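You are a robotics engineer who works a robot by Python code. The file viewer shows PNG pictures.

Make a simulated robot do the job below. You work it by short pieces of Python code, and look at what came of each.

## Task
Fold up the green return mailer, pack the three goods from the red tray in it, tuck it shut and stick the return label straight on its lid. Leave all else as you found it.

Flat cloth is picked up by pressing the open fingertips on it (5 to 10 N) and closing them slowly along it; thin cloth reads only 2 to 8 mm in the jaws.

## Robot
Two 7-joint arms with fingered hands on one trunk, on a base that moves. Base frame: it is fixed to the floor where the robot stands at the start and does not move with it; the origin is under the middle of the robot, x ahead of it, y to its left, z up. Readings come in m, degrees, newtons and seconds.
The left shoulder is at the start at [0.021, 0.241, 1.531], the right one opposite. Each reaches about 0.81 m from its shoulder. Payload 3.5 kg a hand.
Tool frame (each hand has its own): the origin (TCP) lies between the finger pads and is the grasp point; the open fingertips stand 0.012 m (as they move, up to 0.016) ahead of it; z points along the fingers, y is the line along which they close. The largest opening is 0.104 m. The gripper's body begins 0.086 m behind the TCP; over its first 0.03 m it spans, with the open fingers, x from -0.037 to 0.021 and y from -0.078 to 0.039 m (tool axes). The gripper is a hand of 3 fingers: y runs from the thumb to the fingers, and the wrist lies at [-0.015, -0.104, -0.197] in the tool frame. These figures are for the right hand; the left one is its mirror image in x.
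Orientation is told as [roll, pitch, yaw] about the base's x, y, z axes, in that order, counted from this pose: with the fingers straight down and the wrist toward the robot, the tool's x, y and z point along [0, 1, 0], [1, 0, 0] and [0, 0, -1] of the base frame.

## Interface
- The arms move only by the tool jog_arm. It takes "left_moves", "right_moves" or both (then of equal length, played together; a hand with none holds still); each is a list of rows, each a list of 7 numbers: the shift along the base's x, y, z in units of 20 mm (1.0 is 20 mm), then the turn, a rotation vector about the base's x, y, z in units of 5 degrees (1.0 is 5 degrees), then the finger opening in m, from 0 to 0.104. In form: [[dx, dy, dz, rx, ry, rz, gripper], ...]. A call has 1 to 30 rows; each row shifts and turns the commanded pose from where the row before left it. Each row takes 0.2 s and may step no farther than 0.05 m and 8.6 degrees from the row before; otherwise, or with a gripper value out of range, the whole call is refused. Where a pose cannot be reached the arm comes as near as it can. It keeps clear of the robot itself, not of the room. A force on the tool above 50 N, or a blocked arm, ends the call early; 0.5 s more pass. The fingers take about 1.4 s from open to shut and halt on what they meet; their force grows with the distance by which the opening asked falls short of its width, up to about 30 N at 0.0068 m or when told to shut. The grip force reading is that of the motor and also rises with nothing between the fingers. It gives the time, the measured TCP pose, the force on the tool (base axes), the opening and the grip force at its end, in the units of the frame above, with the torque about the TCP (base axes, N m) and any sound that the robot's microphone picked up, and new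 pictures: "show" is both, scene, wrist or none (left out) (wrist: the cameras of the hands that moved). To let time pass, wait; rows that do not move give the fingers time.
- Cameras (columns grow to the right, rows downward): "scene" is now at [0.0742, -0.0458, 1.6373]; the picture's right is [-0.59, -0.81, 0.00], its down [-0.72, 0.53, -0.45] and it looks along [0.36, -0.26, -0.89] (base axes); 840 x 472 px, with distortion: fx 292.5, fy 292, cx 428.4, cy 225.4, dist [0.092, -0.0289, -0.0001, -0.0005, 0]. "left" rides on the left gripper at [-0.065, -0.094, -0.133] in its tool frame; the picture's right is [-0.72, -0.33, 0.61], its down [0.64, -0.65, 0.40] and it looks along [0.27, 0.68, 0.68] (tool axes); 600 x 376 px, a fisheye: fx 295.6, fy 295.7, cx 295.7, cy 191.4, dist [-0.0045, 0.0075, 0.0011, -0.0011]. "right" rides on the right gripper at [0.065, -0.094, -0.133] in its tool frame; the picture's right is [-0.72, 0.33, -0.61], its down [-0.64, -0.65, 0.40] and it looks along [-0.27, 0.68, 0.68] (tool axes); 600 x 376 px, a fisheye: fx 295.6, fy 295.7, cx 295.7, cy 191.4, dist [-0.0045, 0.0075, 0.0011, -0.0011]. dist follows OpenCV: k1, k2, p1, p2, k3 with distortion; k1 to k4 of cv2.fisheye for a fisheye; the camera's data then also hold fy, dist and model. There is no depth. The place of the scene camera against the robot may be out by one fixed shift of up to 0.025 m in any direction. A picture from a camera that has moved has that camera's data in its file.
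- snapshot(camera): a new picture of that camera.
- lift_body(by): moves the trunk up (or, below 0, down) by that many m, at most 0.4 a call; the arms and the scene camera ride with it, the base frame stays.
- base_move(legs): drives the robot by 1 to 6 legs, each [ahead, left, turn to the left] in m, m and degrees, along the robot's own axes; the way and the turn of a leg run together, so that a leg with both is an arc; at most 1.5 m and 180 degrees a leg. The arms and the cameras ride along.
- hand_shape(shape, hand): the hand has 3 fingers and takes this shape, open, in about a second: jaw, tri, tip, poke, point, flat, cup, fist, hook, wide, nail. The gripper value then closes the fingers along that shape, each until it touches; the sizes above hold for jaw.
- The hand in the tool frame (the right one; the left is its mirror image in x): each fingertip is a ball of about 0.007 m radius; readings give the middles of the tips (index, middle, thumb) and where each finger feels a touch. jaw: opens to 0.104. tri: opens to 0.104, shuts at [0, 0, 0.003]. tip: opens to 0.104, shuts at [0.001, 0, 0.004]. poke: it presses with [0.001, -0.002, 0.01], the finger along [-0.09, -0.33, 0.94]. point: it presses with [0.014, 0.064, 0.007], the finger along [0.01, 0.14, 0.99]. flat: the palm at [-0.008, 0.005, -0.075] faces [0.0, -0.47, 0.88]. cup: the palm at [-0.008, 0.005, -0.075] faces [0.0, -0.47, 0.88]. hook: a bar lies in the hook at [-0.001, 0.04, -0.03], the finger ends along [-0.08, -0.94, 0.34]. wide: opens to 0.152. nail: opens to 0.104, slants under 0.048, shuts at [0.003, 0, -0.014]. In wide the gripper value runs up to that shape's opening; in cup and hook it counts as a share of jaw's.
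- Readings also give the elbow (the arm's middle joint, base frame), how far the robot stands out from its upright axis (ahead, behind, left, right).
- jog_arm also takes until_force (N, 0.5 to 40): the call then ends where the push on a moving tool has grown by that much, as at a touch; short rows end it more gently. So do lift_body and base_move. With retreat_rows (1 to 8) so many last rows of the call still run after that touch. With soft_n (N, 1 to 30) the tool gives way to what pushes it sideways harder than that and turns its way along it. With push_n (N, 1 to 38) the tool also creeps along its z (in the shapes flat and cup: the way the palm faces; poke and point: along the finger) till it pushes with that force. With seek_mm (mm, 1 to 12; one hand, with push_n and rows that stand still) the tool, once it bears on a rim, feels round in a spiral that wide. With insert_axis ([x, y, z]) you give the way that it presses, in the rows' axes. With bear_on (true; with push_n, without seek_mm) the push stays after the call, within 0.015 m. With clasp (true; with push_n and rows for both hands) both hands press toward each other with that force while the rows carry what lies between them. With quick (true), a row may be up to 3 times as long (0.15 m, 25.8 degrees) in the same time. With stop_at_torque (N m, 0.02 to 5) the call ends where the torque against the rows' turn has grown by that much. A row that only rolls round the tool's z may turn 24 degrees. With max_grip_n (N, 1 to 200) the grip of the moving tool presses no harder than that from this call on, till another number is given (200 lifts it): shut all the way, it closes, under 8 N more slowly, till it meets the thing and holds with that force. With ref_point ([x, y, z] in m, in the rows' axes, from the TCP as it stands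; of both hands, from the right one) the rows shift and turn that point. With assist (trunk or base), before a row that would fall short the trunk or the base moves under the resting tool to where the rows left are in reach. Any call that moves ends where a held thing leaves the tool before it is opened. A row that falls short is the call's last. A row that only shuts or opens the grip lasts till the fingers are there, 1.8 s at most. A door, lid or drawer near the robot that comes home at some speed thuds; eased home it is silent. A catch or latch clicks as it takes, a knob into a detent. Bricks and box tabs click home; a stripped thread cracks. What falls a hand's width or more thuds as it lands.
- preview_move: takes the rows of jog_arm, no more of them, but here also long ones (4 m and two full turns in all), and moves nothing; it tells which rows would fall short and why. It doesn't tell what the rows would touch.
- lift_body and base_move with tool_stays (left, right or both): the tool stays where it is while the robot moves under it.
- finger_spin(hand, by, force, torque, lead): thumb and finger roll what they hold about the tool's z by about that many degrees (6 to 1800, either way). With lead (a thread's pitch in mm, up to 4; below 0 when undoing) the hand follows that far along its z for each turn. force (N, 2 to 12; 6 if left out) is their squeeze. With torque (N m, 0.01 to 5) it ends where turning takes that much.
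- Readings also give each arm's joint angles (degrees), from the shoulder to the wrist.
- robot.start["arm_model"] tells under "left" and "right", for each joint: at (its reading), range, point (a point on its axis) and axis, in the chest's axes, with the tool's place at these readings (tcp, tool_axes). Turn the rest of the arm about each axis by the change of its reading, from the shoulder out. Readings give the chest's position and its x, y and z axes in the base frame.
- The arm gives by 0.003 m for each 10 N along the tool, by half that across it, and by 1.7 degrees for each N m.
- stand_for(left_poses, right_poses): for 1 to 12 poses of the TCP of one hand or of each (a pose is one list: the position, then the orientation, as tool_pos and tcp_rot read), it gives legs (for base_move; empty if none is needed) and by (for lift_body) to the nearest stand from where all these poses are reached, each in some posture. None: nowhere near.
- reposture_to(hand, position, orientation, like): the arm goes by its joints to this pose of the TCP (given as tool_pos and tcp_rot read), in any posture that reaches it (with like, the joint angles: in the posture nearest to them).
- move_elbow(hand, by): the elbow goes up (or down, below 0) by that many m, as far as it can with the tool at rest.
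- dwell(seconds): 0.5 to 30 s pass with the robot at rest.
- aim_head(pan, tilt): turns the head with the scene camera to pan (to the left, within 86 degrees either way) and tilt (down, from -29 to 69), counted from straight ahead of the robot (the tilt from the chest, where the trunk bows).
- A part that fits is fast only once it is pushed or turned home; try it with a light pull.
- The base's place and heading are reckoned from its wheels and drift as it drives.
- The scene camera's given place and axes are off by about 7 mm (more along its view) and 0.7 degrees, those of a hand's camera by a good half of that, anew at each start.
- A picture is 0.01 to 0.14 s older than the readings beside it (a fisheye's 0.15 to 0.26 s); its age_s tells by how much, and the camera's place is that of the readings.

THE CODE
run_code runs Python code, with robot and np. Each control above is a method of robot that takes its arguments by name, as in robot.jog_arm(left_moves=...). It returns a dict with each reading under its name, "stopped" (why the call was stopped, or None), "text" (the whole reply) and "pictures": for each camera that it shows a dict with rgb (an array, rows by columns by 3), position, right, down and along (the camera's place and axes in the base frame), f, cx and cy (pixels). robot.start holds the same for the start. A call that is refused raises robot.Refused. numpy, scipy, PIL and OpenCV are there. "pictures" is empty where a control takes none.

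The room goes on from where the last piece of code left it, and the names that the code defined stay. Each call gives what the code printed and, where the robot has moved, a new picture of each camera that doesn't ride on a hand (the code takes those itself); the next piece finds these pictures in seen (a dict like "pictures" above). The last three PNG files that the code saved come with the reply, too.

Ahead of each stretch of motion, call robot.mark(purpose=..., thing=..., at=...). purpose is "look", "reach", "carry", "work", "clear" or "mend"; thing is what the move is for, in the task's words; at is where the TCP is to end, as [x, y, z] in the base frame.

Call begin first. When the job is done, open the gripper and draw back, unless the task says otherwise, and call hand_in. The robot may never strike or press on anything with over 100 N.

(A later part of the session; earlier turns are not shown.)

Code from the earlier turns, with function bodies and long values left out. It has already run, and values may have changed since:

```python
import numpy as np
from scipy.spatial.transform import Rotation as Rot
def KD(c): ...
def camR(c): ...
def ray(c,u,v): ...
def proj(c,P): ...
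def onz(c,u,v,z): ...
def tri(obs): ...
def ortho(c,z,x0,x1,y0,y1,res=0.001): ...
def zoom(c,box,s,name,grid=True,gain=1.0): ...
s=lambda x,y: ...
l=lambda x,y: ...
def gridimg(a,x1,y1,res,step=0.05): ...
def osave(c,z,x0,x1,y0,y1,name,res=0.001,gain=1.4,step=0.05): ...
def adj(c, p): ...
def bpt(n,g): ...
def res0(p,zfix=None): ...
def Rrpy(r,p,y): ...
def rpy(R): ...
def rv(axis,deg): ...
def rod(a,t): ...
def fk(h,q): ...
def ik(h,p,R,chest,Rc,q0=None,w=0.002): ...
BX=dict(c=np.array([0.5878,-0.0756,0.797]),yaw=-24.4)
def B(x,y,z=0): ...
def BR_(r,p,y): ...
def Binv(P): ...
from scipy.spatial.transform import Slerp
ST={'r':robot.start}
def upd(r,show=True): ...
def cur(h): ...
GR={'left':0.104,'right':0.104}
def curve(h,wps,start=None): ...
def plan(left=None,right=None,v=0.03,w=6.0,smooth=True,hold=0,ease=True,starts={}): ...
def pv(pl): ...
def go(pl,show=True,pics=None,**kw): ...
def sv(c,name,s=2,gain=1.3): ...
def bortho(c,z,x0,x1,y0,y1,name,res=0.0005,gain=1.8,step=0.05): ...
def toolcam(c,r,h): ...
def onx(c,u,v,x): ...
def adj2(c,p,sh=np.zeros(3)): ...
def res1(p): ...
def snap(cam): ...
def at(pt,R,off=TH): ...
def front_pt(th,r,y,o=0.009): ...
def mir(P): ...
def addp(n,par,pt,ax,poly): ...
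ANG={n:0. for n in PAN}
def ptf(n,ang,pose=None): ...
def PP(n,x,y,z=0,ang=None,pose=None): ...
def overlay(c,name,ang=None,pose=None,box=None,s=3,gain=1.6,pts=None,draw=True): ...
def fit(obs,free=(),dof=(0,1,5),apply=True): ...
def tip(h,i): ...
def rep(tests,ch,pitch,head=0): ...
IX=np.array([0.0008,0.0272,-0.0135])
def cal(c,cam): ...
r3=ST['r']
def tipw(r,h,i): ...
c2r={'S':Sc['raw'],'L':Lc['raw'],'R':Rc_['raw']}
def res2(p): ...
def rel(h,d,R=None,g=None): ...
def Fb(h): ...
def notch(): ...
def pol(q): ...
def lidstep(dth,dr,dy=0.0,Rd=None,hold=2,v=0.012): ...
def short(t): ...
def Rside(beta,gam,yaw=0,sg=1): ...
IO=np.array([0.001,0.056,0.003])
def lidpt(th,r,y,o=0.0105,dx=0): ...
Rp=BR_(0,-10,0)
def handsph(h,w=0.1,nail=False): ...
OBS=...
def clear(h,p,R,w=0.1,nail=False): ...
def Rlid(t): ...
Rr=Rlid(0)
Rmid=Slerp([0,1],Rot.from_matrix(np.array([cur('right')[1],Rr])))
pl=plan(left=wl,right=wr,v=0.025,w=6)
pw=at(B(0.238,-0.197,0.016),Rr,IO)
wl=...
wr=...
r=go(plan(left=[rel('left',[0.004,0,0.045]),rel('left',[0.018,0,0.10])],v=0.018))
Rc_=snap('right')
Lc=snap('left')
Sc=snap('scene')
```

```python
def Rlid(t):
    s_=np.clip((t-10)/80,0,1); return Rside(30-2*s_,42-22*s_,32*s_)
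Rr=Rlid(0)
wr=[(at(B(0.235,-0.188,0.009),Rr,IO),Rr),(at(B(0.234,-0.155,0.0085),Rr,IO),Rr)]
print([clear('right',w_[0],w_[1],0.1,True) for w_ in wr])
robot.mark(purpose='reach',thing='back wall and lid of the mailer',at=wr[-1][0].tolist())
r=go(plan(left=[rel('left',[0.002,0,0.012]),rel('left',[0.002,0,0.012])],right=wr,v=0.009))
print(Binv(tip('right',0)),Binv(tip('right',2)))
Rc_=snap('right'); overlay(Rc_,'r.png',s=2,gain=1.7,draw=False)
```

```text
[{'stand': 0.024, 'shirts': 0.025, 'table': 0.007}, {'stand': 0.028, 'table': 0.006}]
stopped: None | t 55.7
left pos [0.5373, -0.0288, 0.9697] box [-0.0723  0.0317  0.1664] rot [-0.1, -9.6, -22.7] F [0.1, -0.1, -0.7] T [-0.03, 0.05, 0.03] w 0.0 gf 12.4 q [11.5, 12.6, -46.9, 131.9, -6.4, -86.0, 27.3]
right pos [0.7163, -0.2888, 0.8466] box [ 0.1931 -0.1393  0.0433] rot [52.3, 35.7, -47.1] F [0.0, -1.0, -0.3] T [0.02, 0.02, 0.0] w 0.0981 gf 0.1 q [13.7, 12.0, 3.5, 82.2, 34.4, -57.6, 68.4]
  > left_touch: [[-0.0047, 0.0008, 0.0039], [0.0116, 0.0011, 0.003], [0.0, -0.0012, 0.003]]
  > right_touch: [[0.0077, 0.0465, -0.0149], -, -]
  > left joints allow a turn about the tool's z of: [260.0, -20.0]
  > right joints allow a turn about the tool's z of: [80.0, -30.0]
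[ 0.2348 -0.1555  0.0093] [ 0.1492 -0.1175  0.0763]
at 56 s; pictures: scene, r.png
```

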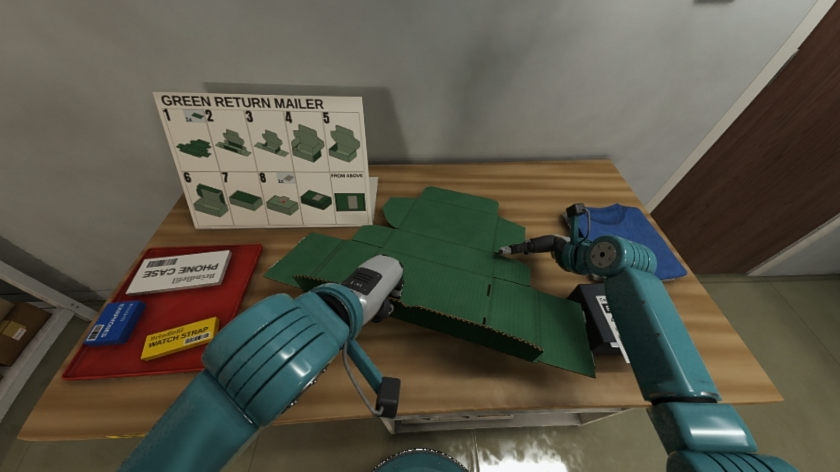

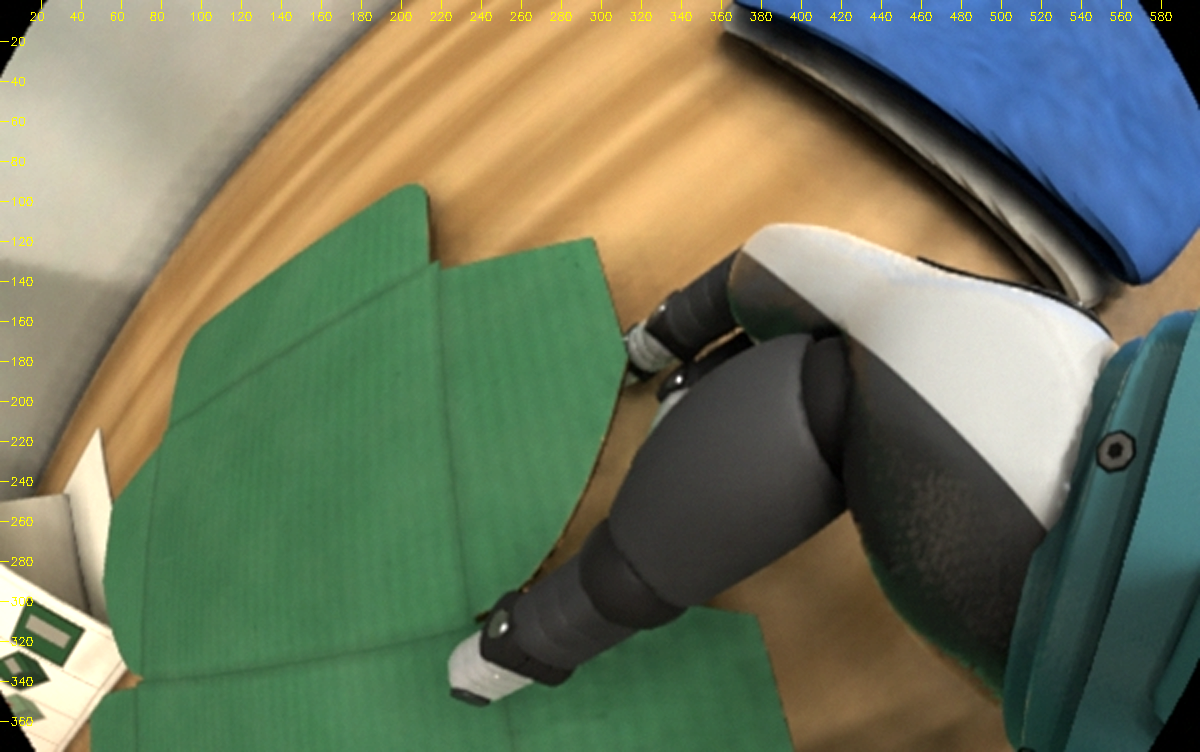

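```python
pl_=B(-0.124,0.032,0.0545)
robot.mark(purpose='carry',thing='green return mailer',at=pl_.tolist())
wl=[(B(-0.098,0.032,0.11),None),(pl_,None)]
wr=[rel('right',[-0.005,0.001,0.001]),rel('right',[-0.013,0.002,0.002])]
print([clear('right',w_[0],w_[1],0.1,True) for w_ in wr])
r=go(plan(left=wl,right=wr,v=0.018))
Rc_,Lc,Sc=snap('right'),snap('left'),snap('scene')
ps=[-0.03,0,0.007,0,-5,0]
overlay(Rc_,'r.png',s=2,gain=1.7,pose=ps); overlay(Lc,'l.png',s=2,gain=1.7,pose=ps); overlay(Sc,'a.png',box=(280,150,660,440),s=4,pose=ps)
```

```text
[{'stand': 0.03, 'table': 0.009}, {'stand': 0.031, 'table': 0.01}]
stopped: None | t 57.8
left pos [0.489, -0.008, 0.8571] box [-0.1249  0.0322  0.0538] rot [-0.1, -9.7, -22.7] F [0.4, 0.3, 2.3] T [-0.01, -0.01, 0.05] w 0.0 gf 12.2 q [-4.0, 21.7, -49.2, 123.1, -17.1, -61.5, 35.1]
right pos [0.7037, -0.2816, 0.8481] box [ 0.1787 -0.1375  0.0448] rot [52.4, 35.7, -47.0] F [0.2, -0.1, 0.0] T [0.01, 0.0, -0.01] w 0.0922 gf 0.0 q [11.1, 11.4, 3.6, 86.0, 33.3, -58.3, 69.7]
  > left_touch: [[-0.0064, 0.0005, 0.005], [0.01, -0.0003, 0.0033], [0.0003, -0.0024, 0.0016]]
  > left joints allow a turn about the tool's z of: [300.0, -20.0]
  > right joints allow a turn about the tool's z of: [90.0, -30.0]
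at 58 s; pictures: scene, r.png, l.png, a.png
```

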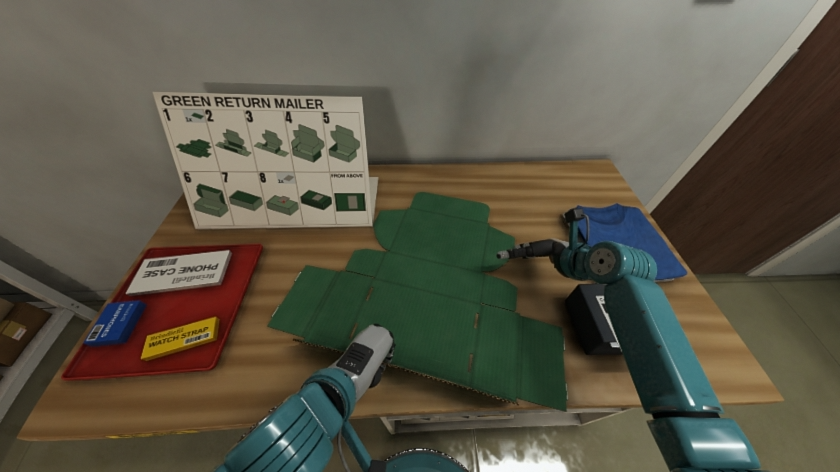

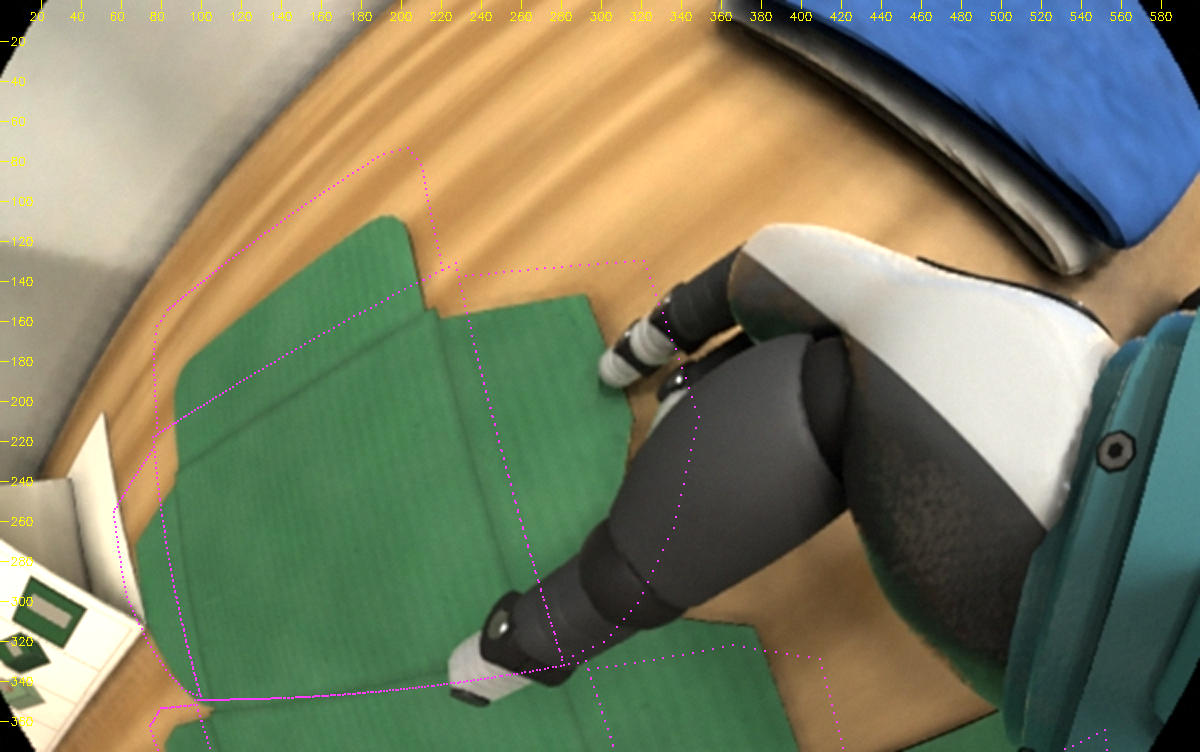

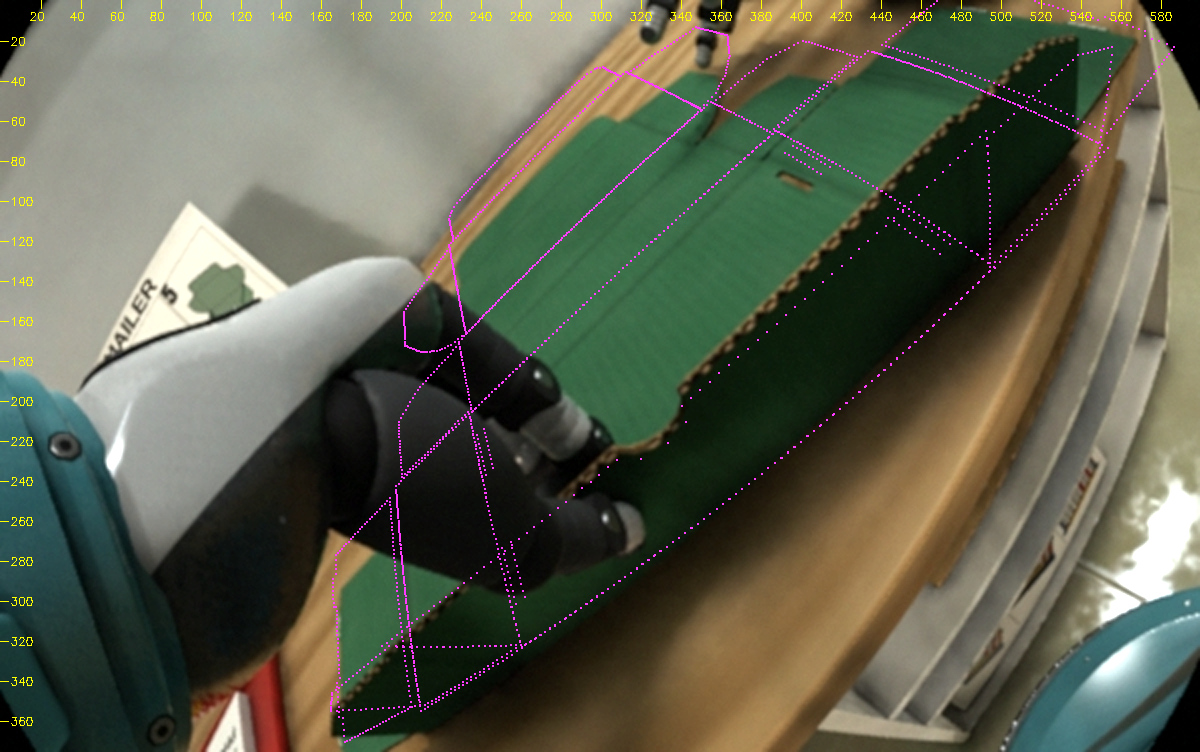

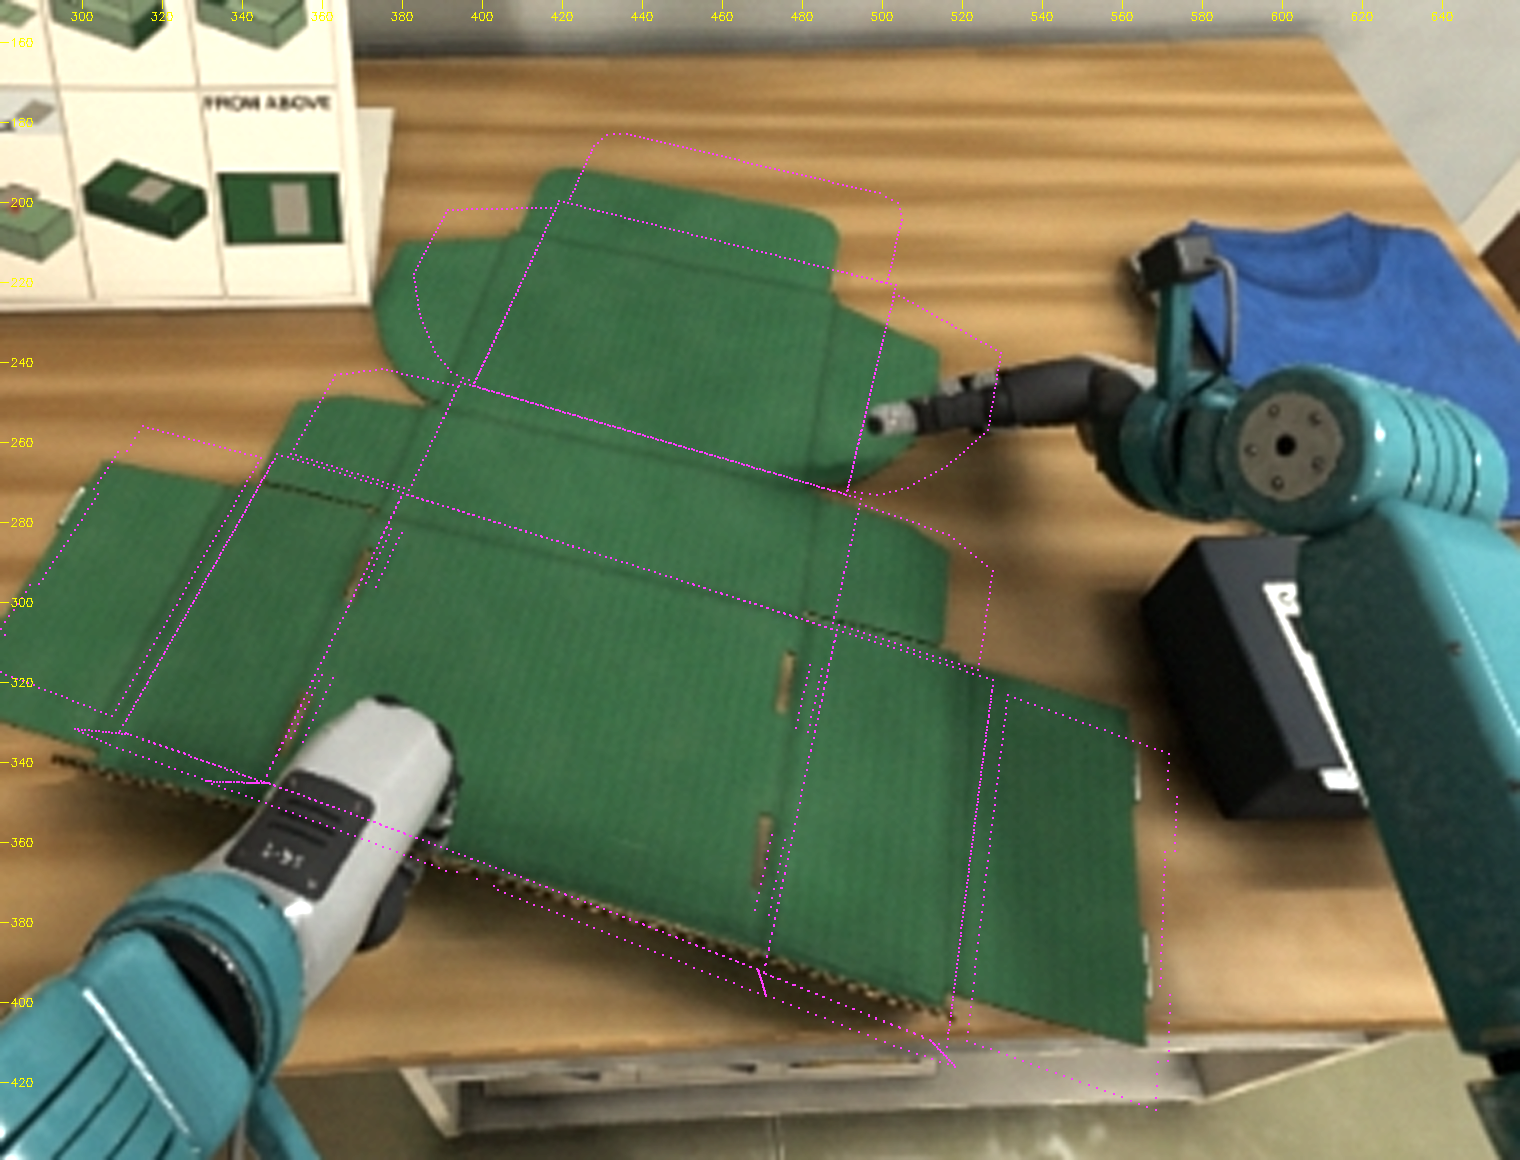

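```python
ANG['front']=74
o=lambda x,y:(x/4+279.5,y/4+149.5)
fit([(Sc,'sbR',*o(785,682)),(Sc,'sfR',*o(762,852)),(Sc,'ifR',*o(1146,1046)),(Sc,'ibR',*o(1128,712)),(Sc,'ftR',*o(940,350)),(Sc,'ftL',*o(401,241)),(Sc,'ibL',*o(106,460)),(Sc,'ebR',*o(950,551)),(Rc_,'ftR',293,147),(Rc_,'ebR',378,313),(Lc,'sbR',398,90),(Lc,'notch',329,218)],['front'])
print('left',Binv(cur('left')[0]),'flapL',PP('flL',0.22,0.178),PP('flL',0.275,0.178),'ifR',PP('inR',-0.0715,-0.28))
print('index',Binv(tip('right',0)))
def Rlid(t):
    s_=np.clip((t-8)/100,0,1); s2=np.clip((t-108)/45,0,1); return Rside(45-12*s_-3*s2,70-65*s_-15*s2,30*s_)
rep([('th%d'%t,'right',at(lidpt(t,0.165,-0.15),Rlid(t),IX),Rlid(t)) for t in (8,30,50,70,90,105,120,140,155)],ST['r']['chest position'],3.8)
for t in (8,30,60): print(clear('right',at(lidpt(t,0.165,-0.15),Rlid(t),IX),Rlid(t),0.04,True))
```

```text
pose [-0.031   0.0081  0.      0.      0.      4.2769] {'front': np.float64(75.6)}
res [[0.3, 0.4], [-0.2, 0.5], [-0.0, 0.9], [-0.0, 0.4], [0.2, 1.3], [0.8, 1.1], [0.3, 0.8], [0.1, 0.8], [0.2, -0.4], [-1.3, -0.7], [-2.3, 1.4], [0.2, -0.2]]
{'c': array([ 0.5664, -0.0665,  0.8033]), 'yaw': np.float64(-18.396331841454533)}
left [-0.0919  0.0311  0.0538] flapL [0.8313 0.033  0.8033] [0.8835 0.0156 0.8033] ifR [ 0.4102 -0.3096  0.8033]
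index [ 0.2387 -0.18    0.0108]
   th8 [ 34.   0.   4.  61.   5. -77.  89.] 0.0 0.0 elbow [ 0.4  -0.29  1.05] wrist [ 0.68 -0.31  1.03]
   th30 [ 25.   4.   2.  84.  15. -83.  74.] 0.0 0.0 elbow [ 0.36 -0.32  1.03] wrist [ 0.63 -0.33  1.07]
   th50 [ 17.  14.  -2. 100.  31. -82.  67.] 0.0 0.0 elbow [ 0.32 -0.36  1.02] wrist [ 0.59 -0.35  1.1 ]
   th70 [  9.  28.  -6. 112.  49. -70.  61.] 0.0 0.0 elbow [ 0.27 -0.43  1.03] wrist [ 0.53 -0.37  1.11]
   th90 [ -2.  40.  -8. 118.  65. -54.  46.] 0.0 0.0 elbow [ 0.23 -0.48  1.06] wrist [ 0.49 -0.39  1.09]
   th105 [-10.  39.  -4. 118.  79. -51.  22.] 0.0 0.0 elbow [ 0.19 -0.48  1.06] wrist [ 0.46 -0.4   1.07]
   th120 [-18.  38.  -4. 118.  87. -46.   7.] 0.0 0.0 elbow [ 0.16 -0.48  1.07] wrist [ 0.43 -0.4   1.04]
   th140 [-25.  29.  -1. 114.  94. -49. -16.] 0.0 0.0 elbow [ 0.12 -0.44  1.05] wrist [ 0.39 -0.39  0.99]
   th155 [-26.  24.  -1. 106. 100. -53. -33.] 0.0 0.0 elbow [ 0.11 -0.41  1.04] wrist [ 0.37 -0.39  0.94]
{'table': -0.002}
{}
{}
at 58 s; pictures: none, as the robot has not moved
```

```python
tcR=toolcam(cal(c2r['R'],'right'),r3,'right'); tcL=toolcam(cal(c2r['L'],'left'),r3,'left')
print('nail .04')
for n,(u,v,x) in dict(idxTip=(311,200.8,0.001),idxDIP=(322,179,0.002),idxPIP=(353,152,0.003),midDIPcap=(324.5,223.5,-0.002),midPIP=(345,186,-0.003),thIPcap=(258,308,0.010)).items(): print(n,onx(tcR,u,v,x))
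print('open .098')
for n,(u,v,x) in dict(idxTip=(309,188,0.0003),idxDIPcap=(311,178,0.008),idxPIPcap=(330,157,0.010),midDIPcap=(338,190,-0.002)).items(): print(n,onx(tcR,u,v,x))
print('jaw .02 (left)')
for n,(u,v,x) in dict(idxTip=(301.8,232.2,-0.006),idxDIPcap=(293,205,-0.013),idxPIPcap=(265,176,-0.014)).items(): print(n,onx(tcL,u,v,x))
print(r3['left_fingertips'])
Rc_=snap('right'); zoom(Rc_,(285,130,385,230),9,'r.png',gain=2.5)
```

```text
nail .04
idxTip [ 0.001   0.0271 -0.0144]
idxDIP [ 0.002   0.0438 -0.0189]
idxPIP [ 0.003   0.0504 -0.0451]
midDIPcap [-0.002   0.0026 -0.0323]
midPIP [-0.003   0.0293 -0.0384]
thIPcap [ 0.01   -0.0521 -0.0258]
open .098
idxTip [ 0.0003  0.0469 -0.003 ]
idxDIPcap [ 0.008   0.0405 -0.0162]
idxPIPcap [ 0.01    0.0467 -0.0333]
midDIPcap [-0.002   0.0274 -0.0344]
jaw .02 (left)
idxTip [-0.006   0.0133  0.0021]
idxDIPcap [-0.013   0.0263 -0.0081]
idxPIPcap [-0.014   0.0391 -0.0298]
[[-0.0066, 0.0133, 0.0033], [0.0106, 0.0147, 0.0028], [0.0003, -0.0125, 0.0]]
at 58 s; pictures: r.png
```

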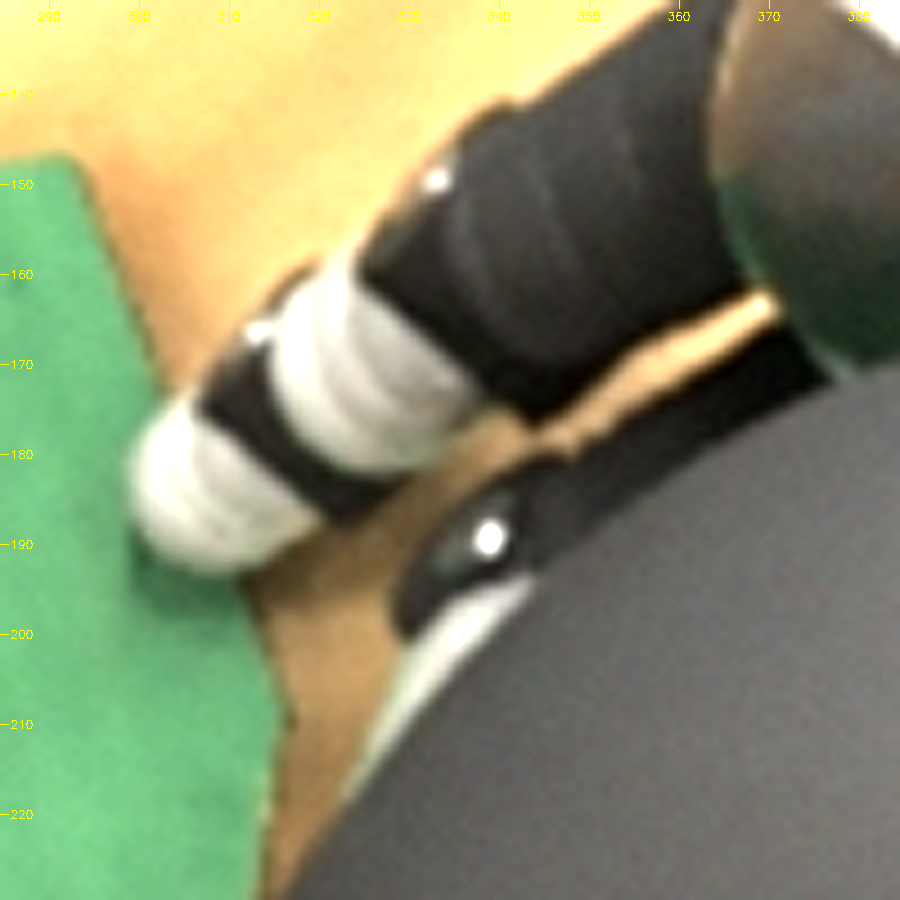

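```python
JM=np.array([-0.0025,0.032,0.0035])
pP=cur('left')[0].copy(); BX0=dict(BX)
BX['yaw']=-23.0; BX['c']=np.r_[(pP-rv([0,0,1],-23.0)@np.array([-0.0919,0.0311,0]))[:2],0.8033]
def Rlid(t):
    s_=np.clip((t-8)/100,0,1); s2=np.clip((t-108)/45,0,1); return Rside(38-6*s_-4*s2,78-70*s_-20*s2,28*s_)
Rr=Rlid(0)
pw=at(B(0.245,-0.205,0.035),Rr,JM)
print(Binv(cur('right')[0]),Binv(pw),clear('right',pw,Rr,0.104),clear('right',at(B(0.243,-0.2,0.0085),Rr,JM),Rr,0.05))
rep([('th%d'%t,'right',at(lidpt(t,0.165,-0.152),Rlid(t),JM),Rlid(t)) for t in (5,30,50,70,90,105,120,140,155)],ST['r']['chest position'],3.8)
Rmid=Slerp([0,1],Rot.from_matrix(np.array([cur('right')[1],Rr])))
wl=[(B(-0.089,0.031,0.075),BR_(0,-10,0)),(B(-0.082,0.031,0.125),None),(B(-0.072,0.031,0.17),None)]
wr=[(cur('right')[0]*0.55+pw*0.45+[0,0,0.012],Rmid(0.4).as_matrix(),0.1),(cur('right')[0]*0.15+pw*0.85+[0,0,0.008],Rmid(0.75).as_matrix()),(pw,Rr)]
pl=plan(left=wl,right=wr,v=0.02,w=5); r_=pv(pl)
```

```text
[ 0.2126 -0.1369  0.0448] [ 0.2408 -0.1882  0.0622] {'shirts': 0.019, 'table': 0.008} {'stand': 0.039, 'shirts': 0.021, 'table': 0.003}
   th5 [ 31.   3.  10.  67.  12. -84.  93.] 0.0 0.0 elbow [ 0.38 -0.31  1.04] wrist [ 0.66 -0.36  1.03]
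   th30 [ 23.   6.   8.  91.  19. -90.  81.] 0.0 0.0 elbow [ 0.34 -0.33  1.02] wrist [ 0.61 -0.37  1.09]
   th50 [ 14.  15.   4. 107.  33. -88.  76.] 0.0 0.0 elbow [ 0.3  -0.37  1.01] wrist [ 0.56 -0.38  1.12]
   th70 [  3.  29.   0. 119.  48. -74.  71.] 0.0 0.0 elbow [ 0.24 -0.44  1.03] wrist [ 0.5  -0.38  1.12]
   th90 [-11.  41.  -0. 126.  61. -55.  57.] 0.0 0.0 elbow [ 0.19 -0.49  1.07] wrist [ 0.45 -0.4   1.11]
   th105 [-21.  43.   1. 127.  74. -43.  35.] 0.0 0.0 elbow [ 0.16 -0.5   1.09] wrist [ 0.42 -0.4   1.08]
   th120 [ -4.  75. -43. 126.  44.   2.  70.] 0.0 0.0 elbow [ 0.23 -0.58  1.2 ] wrist [ 0.39 -0.4   1.05]
   th140 [-11.  69. -46. 119.  28.  14.  70.] 0.0 0.0 elbow [ 0.21 -0.56  1.17] wrist [ 0.35 -0.4   0.99]
   th155 [-11.  62. -51. 109.  19.  24.  70.] 0.0 0.0 elbow [ 0.2  -0.55  1.14] wrist [ 0.33 -0.39  0.94]
9 rows: left hand would fall short: row 8, 9 (row 8: the arm would meet the robot's body; short by 0.005 m and 0.0 degrees; the last pose is in reach with the trunk moved by 0.05 m; with assist the robot looks for a place from which the rows are in reach)
left fingertips at the last pose, as now bent (base frame): [[0.511, -0.024, 0.971], [0.518, -0.008, 0.972], [0.501, -0.013, 0.969]]
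right fingertips at the last pose, as now bent (base frame): [[0.708, -0.374, 0.821], [0.687, -0.369, 0.897], [0.713, -0.302, 0.91]]
at 58 s; pictures: scene
```

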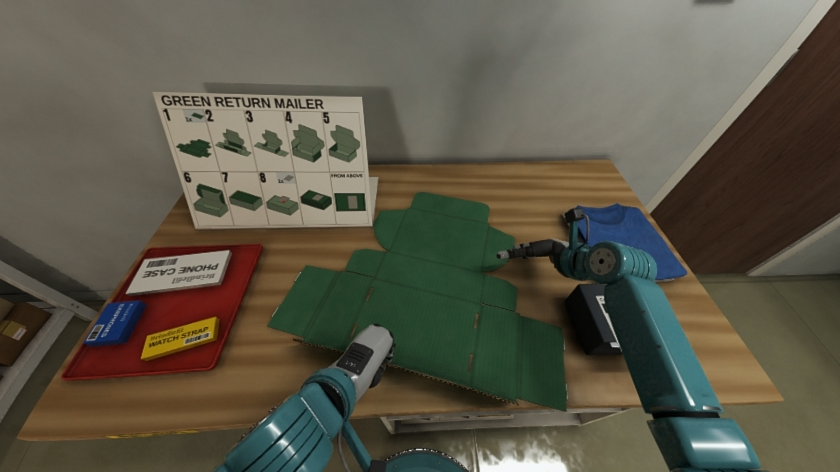

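```python
wl=[(B(-0.0915,0.031,0.072),BR_(0,-9,-1)),(B(-0.084,0.031,0.115),BR_(0,-6,-1)),(B(-0.072,0.031,0.157),BR_(0,-3,-1))]
pl=plan(left=wl,right=wr,v=0.02,w=5); r_=pv(pl)
if 'every row' in r_['text']:
    robot.mark(purpose='mend',thing='green return mailer, tipped up again',at=wl[-1][0].tolist())
    r=go(pl,False,max_grip_n=25)
    r=upd(robot.hand_shape(shape='jaw',hand='right')); GR['right']=0.104
    Rc_,Lc,Sc=snap('right'),snap('left'),snap('scene')
    ps=[0.0,0,0.08,0,12.3,0]
    overlay(Rc_,'r.png',s=2,gain=1.7,pose=ps); overlay(Sc,'a.png',box=(280,150,660,440),s=4,pose=ps)
    print([Binv(tip('right',i)) for i in range(3)])
```

```text
9 rows: every row is in reach
left fingertips at the last pose, as now bent (base frame): [[0.511, -0.024, 0.957], [0.518, -0.008, 0.958], [0.501, -0.013, 0.957]]
right fingertips at the last pose, as now bent (base frame): [[0.708, -0.374, 0.821], [0.687, -0.369, 0.897], [0.712, -0.302, 0.91]]
stopped: None | t 61.1
left pos [0.508, -0.0163, 0.9605] box [-0.0712  0.0309  0.1572] rot [-0.2, -2.4, -24.0] F [-0.6, 0.3, -0.7] T [-0.03, -0.02, 0.02] w 0.0 gf 25.0 q [10.5, 13.0, -46.5, 134.7, -2.7, -93.6, 25.8]
right pos [0.7072, -0.3396, 0.8669] box [ 0.2385 -0.1889  0.0636] rot [14.8, 50.3, -93.7] F [-0.1, 0.2, 1.0] T [-0.02, 0.0, -0.01] w 0.0978 gf 0.1 q [26.8, 14.0, 5.6, 77.1, 24.0, -90.6, 97.0]
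  > left_touch: [[-0.0062, 0.0012, 0.0049], [0.0101, 0.0007, 0.003], [0.0003, -0.002, 0.0029]]
[array([ 0.2562, -0.221 ,  0.0179]), array([ 0.2388, -0.2189,  0.0178]), array([ 0.226 , -0.1526,  0.1081])]
at 61 s; pictures: scene, r.png, a.png
```

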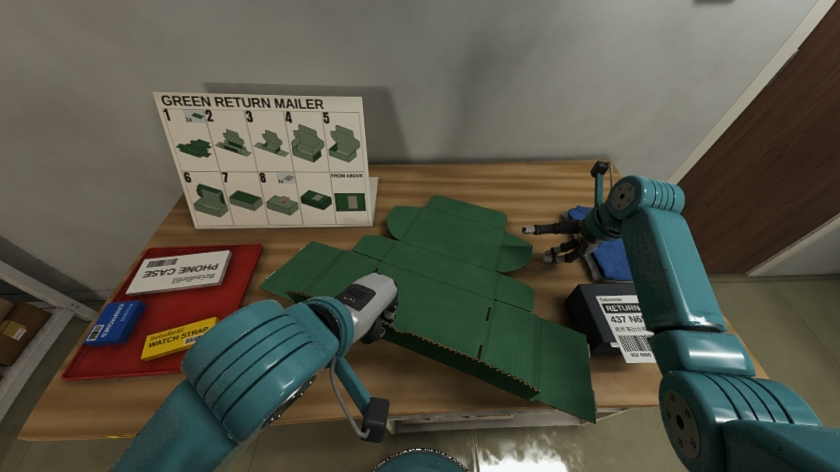

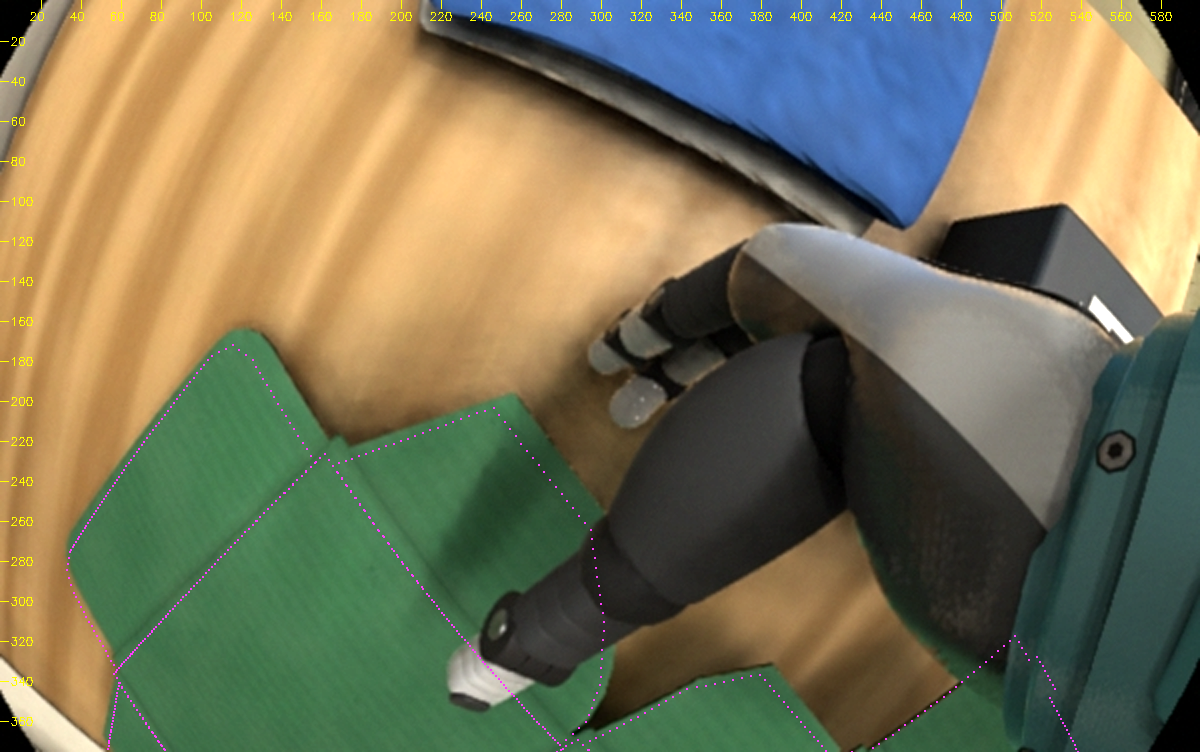

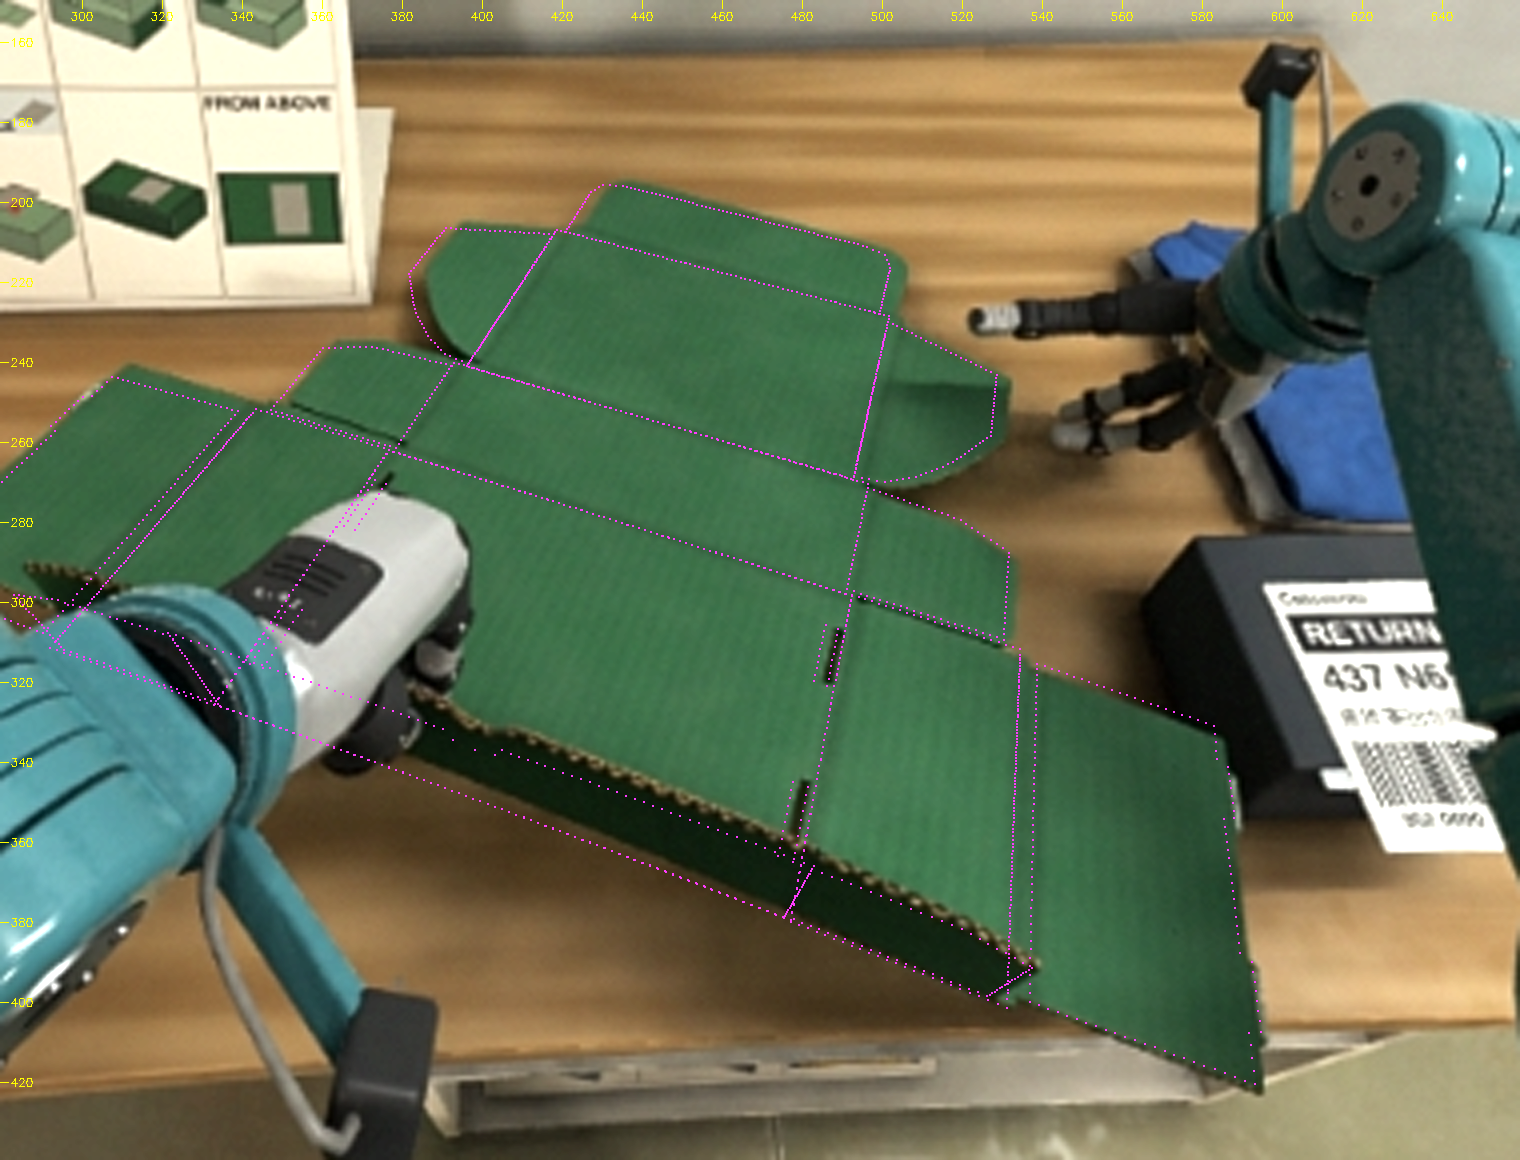

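```python
p1=at(B(0.242,-0.210,0.030),Rr,JM); p2=at(B(0.241,-0.204,0.010),Rr,JM); p3=at(B(0.240,-0.160,0.009),Rr,JM)
robot.mark(purpose='reach',thing='back wall and lid of the mailer',at=p3.tolist())
r=go(plan(right=[(p1,Rr,0.05),(p2,Rr,0.05),(p3,Rr,0.05)],v=[0.002,0.006,0.012]))
print([Binv(tip('right',i)) for i in range(3)])
Rc_,Sc=snap('right'),snap('scene')
ps=[0.0,0,0.08,0,12.3,-1.2]
overlay(Rc_,'r.png',s=2,gain=1.7,pose=ps); overlay(Sc,'a.png',box=(440,170,640,320),s=7,pose=ps)
```

```text
stopped: None | t 64.1
left pos [0.5072, -0.0161, 0.9608] box [-0.072   0.0308  0.1575] rot [-0.2, -2.6, -23.9] F [0.4, 0.7, 0.0] T [0.05, -0.02, 0.1] w 0.0 gf 25.3 q [10.5, 13.0, -46.5, 134.7, -2.7, -93.7, 25.9]
right pos [0.725, -0.2954, 0.8394] box [ 0.2376 -0.1412  0.0361] rot [14.6, 50.3, -94.3] F [-0.8, -0.9, 0.9] T [-0.04, 0.02, -0.04] w 0.0495 gf 0.0 q [28.9, 11.4, -1.2, 70.5, 22.7, -83.5, 101.9]
  > left_touch: [[-0.0064, 0.0008, 0.0033], [0.0101, 0.0009, 0.0028], [0.0006, -0.0018, 0.004]]
  > right_touch: [[0.0102, 0.034, -0.019], [-0.0112, 0.051, -0.0024], -]
  > right joints allow a turn about the tool's z of: [40.0, -70.0]
[array([ 0.2501, -0.1564,  0.0097]), array([ 0.2333, -0.1589,  0.0075]), array([ 0.2305, -0.1196,  0.0599])]
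at 64 s; pictures: scene, r.png, a.png
```

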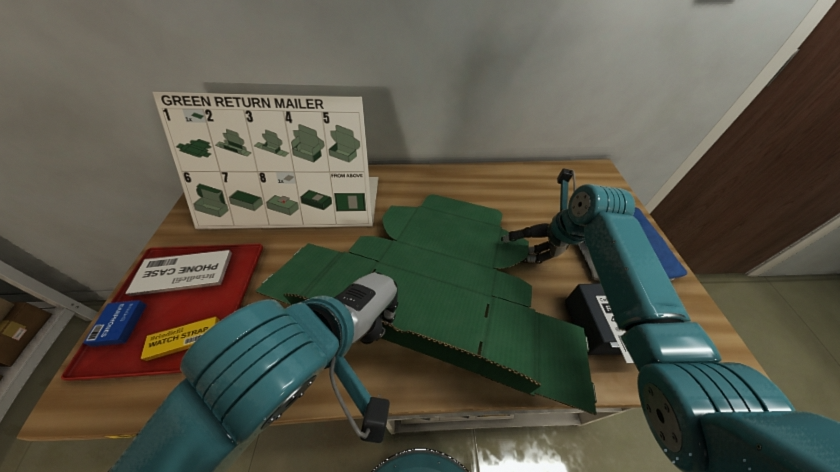

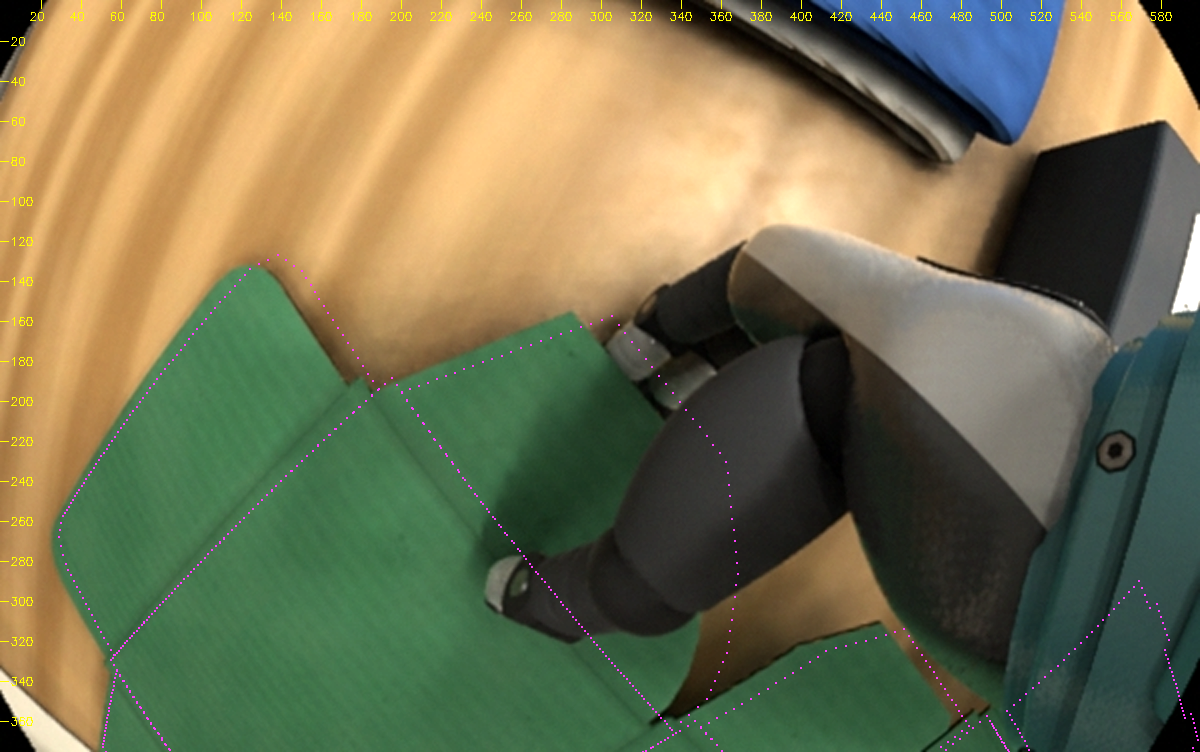

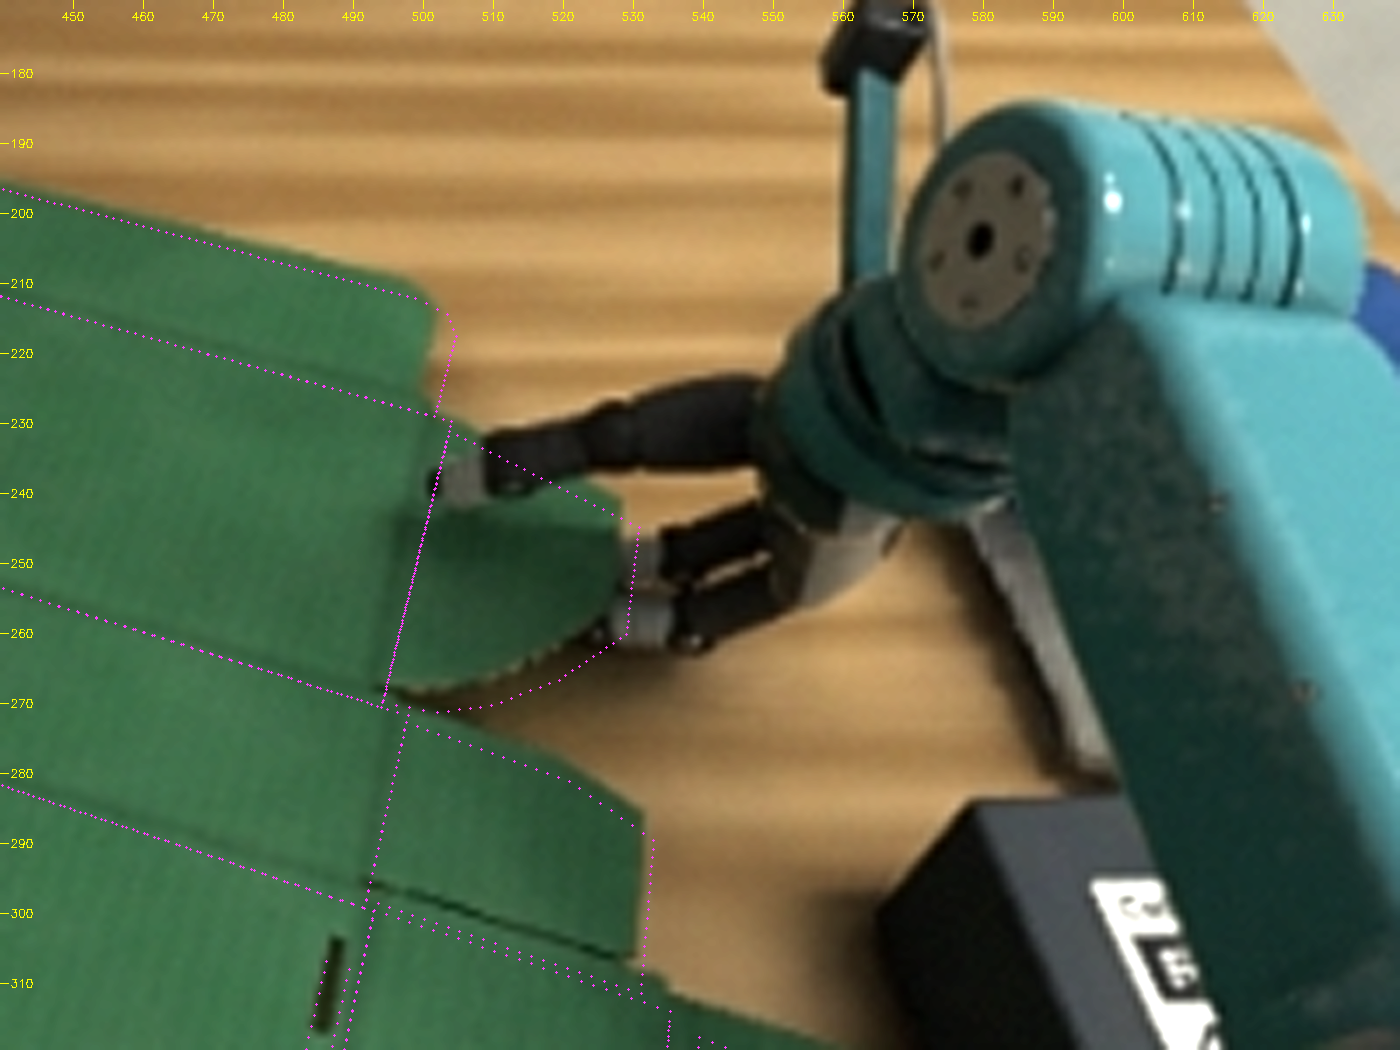

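```python
pl_=B(-0.095,0.031,0.0545)
robot.mark(purpose='carry',thing='green return mailer',at=pl_.tolist())
wl=[(B(-0.082,0.031,0.11),BR_(0,-7,-1)),(pl_,BR_(0,-11,-1))]
wr=[rel('right',[0.001,0,0.002],g=0.034),rel('right',[0.001,0,0.002],g=0.034)]
r=go(plan(left=wl,right=wr,v=0.016))
print([Binv(tip('right',i)) for i in range(3)])
Rc_,Lc,Sc=snap('right'),snap('left'),snap('scene')
ps=[0,0,0.006,0,-4.5,0]
overlay(Rc_,'r.png',s=2,gain=1.7,pose=ps); overlay(Sc,'a.png',box=(280,150,660,440),s=4,pose=ps)
```

```text
stopped: None | t 66.2
left pos [0.4877, -0.0079, 0.8595] box [-0.0931  0.0307  0.0562] rot [-0.1, -11.3, -24.3] F [0.5, 0.4, 1.3] T [-0.05, -0.06, 0.05] w 0.0 gf 24.7 q [-4.3, 23.5, -49.7, 123.8, -17.2, -59.0, 35.3]
right pos [0.7263, -0.2969, 0.8408] box [ 0.2394 -0.1421  0.0375] rot [14.8, 50.5, -94.2] F [-0.2, -0.1, 0.0] T [0.07, 0.0, -0.01] w 0.0348 gf 0.0 q [29.1, 11.5, -1.0, 70.4, 22.9, -83.6, 101.7]
  > left_touch: [[-0.0062, 0.0009, 0.0038], [0.0094, -0.0005, 0.0028], [-0.001, -0.0024, 0.0022]]
  > right_touch: [[0.0085, 0.0275, -0.0176], -, -]
  > left joints allow a turn about the tool's z of: [290.0, -20.0]
  > right joints allow a turn about the tool's z of: [40.0, -70.0]
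[array([ 0.2508, -0.153 ,  0.0166]), array([ 0.2331, -0.155 ,  0.0151]), array([ 0.2338, -0.125 ,  0.0549])]
at 66 s; pictures: scene, r.png, a.png
```

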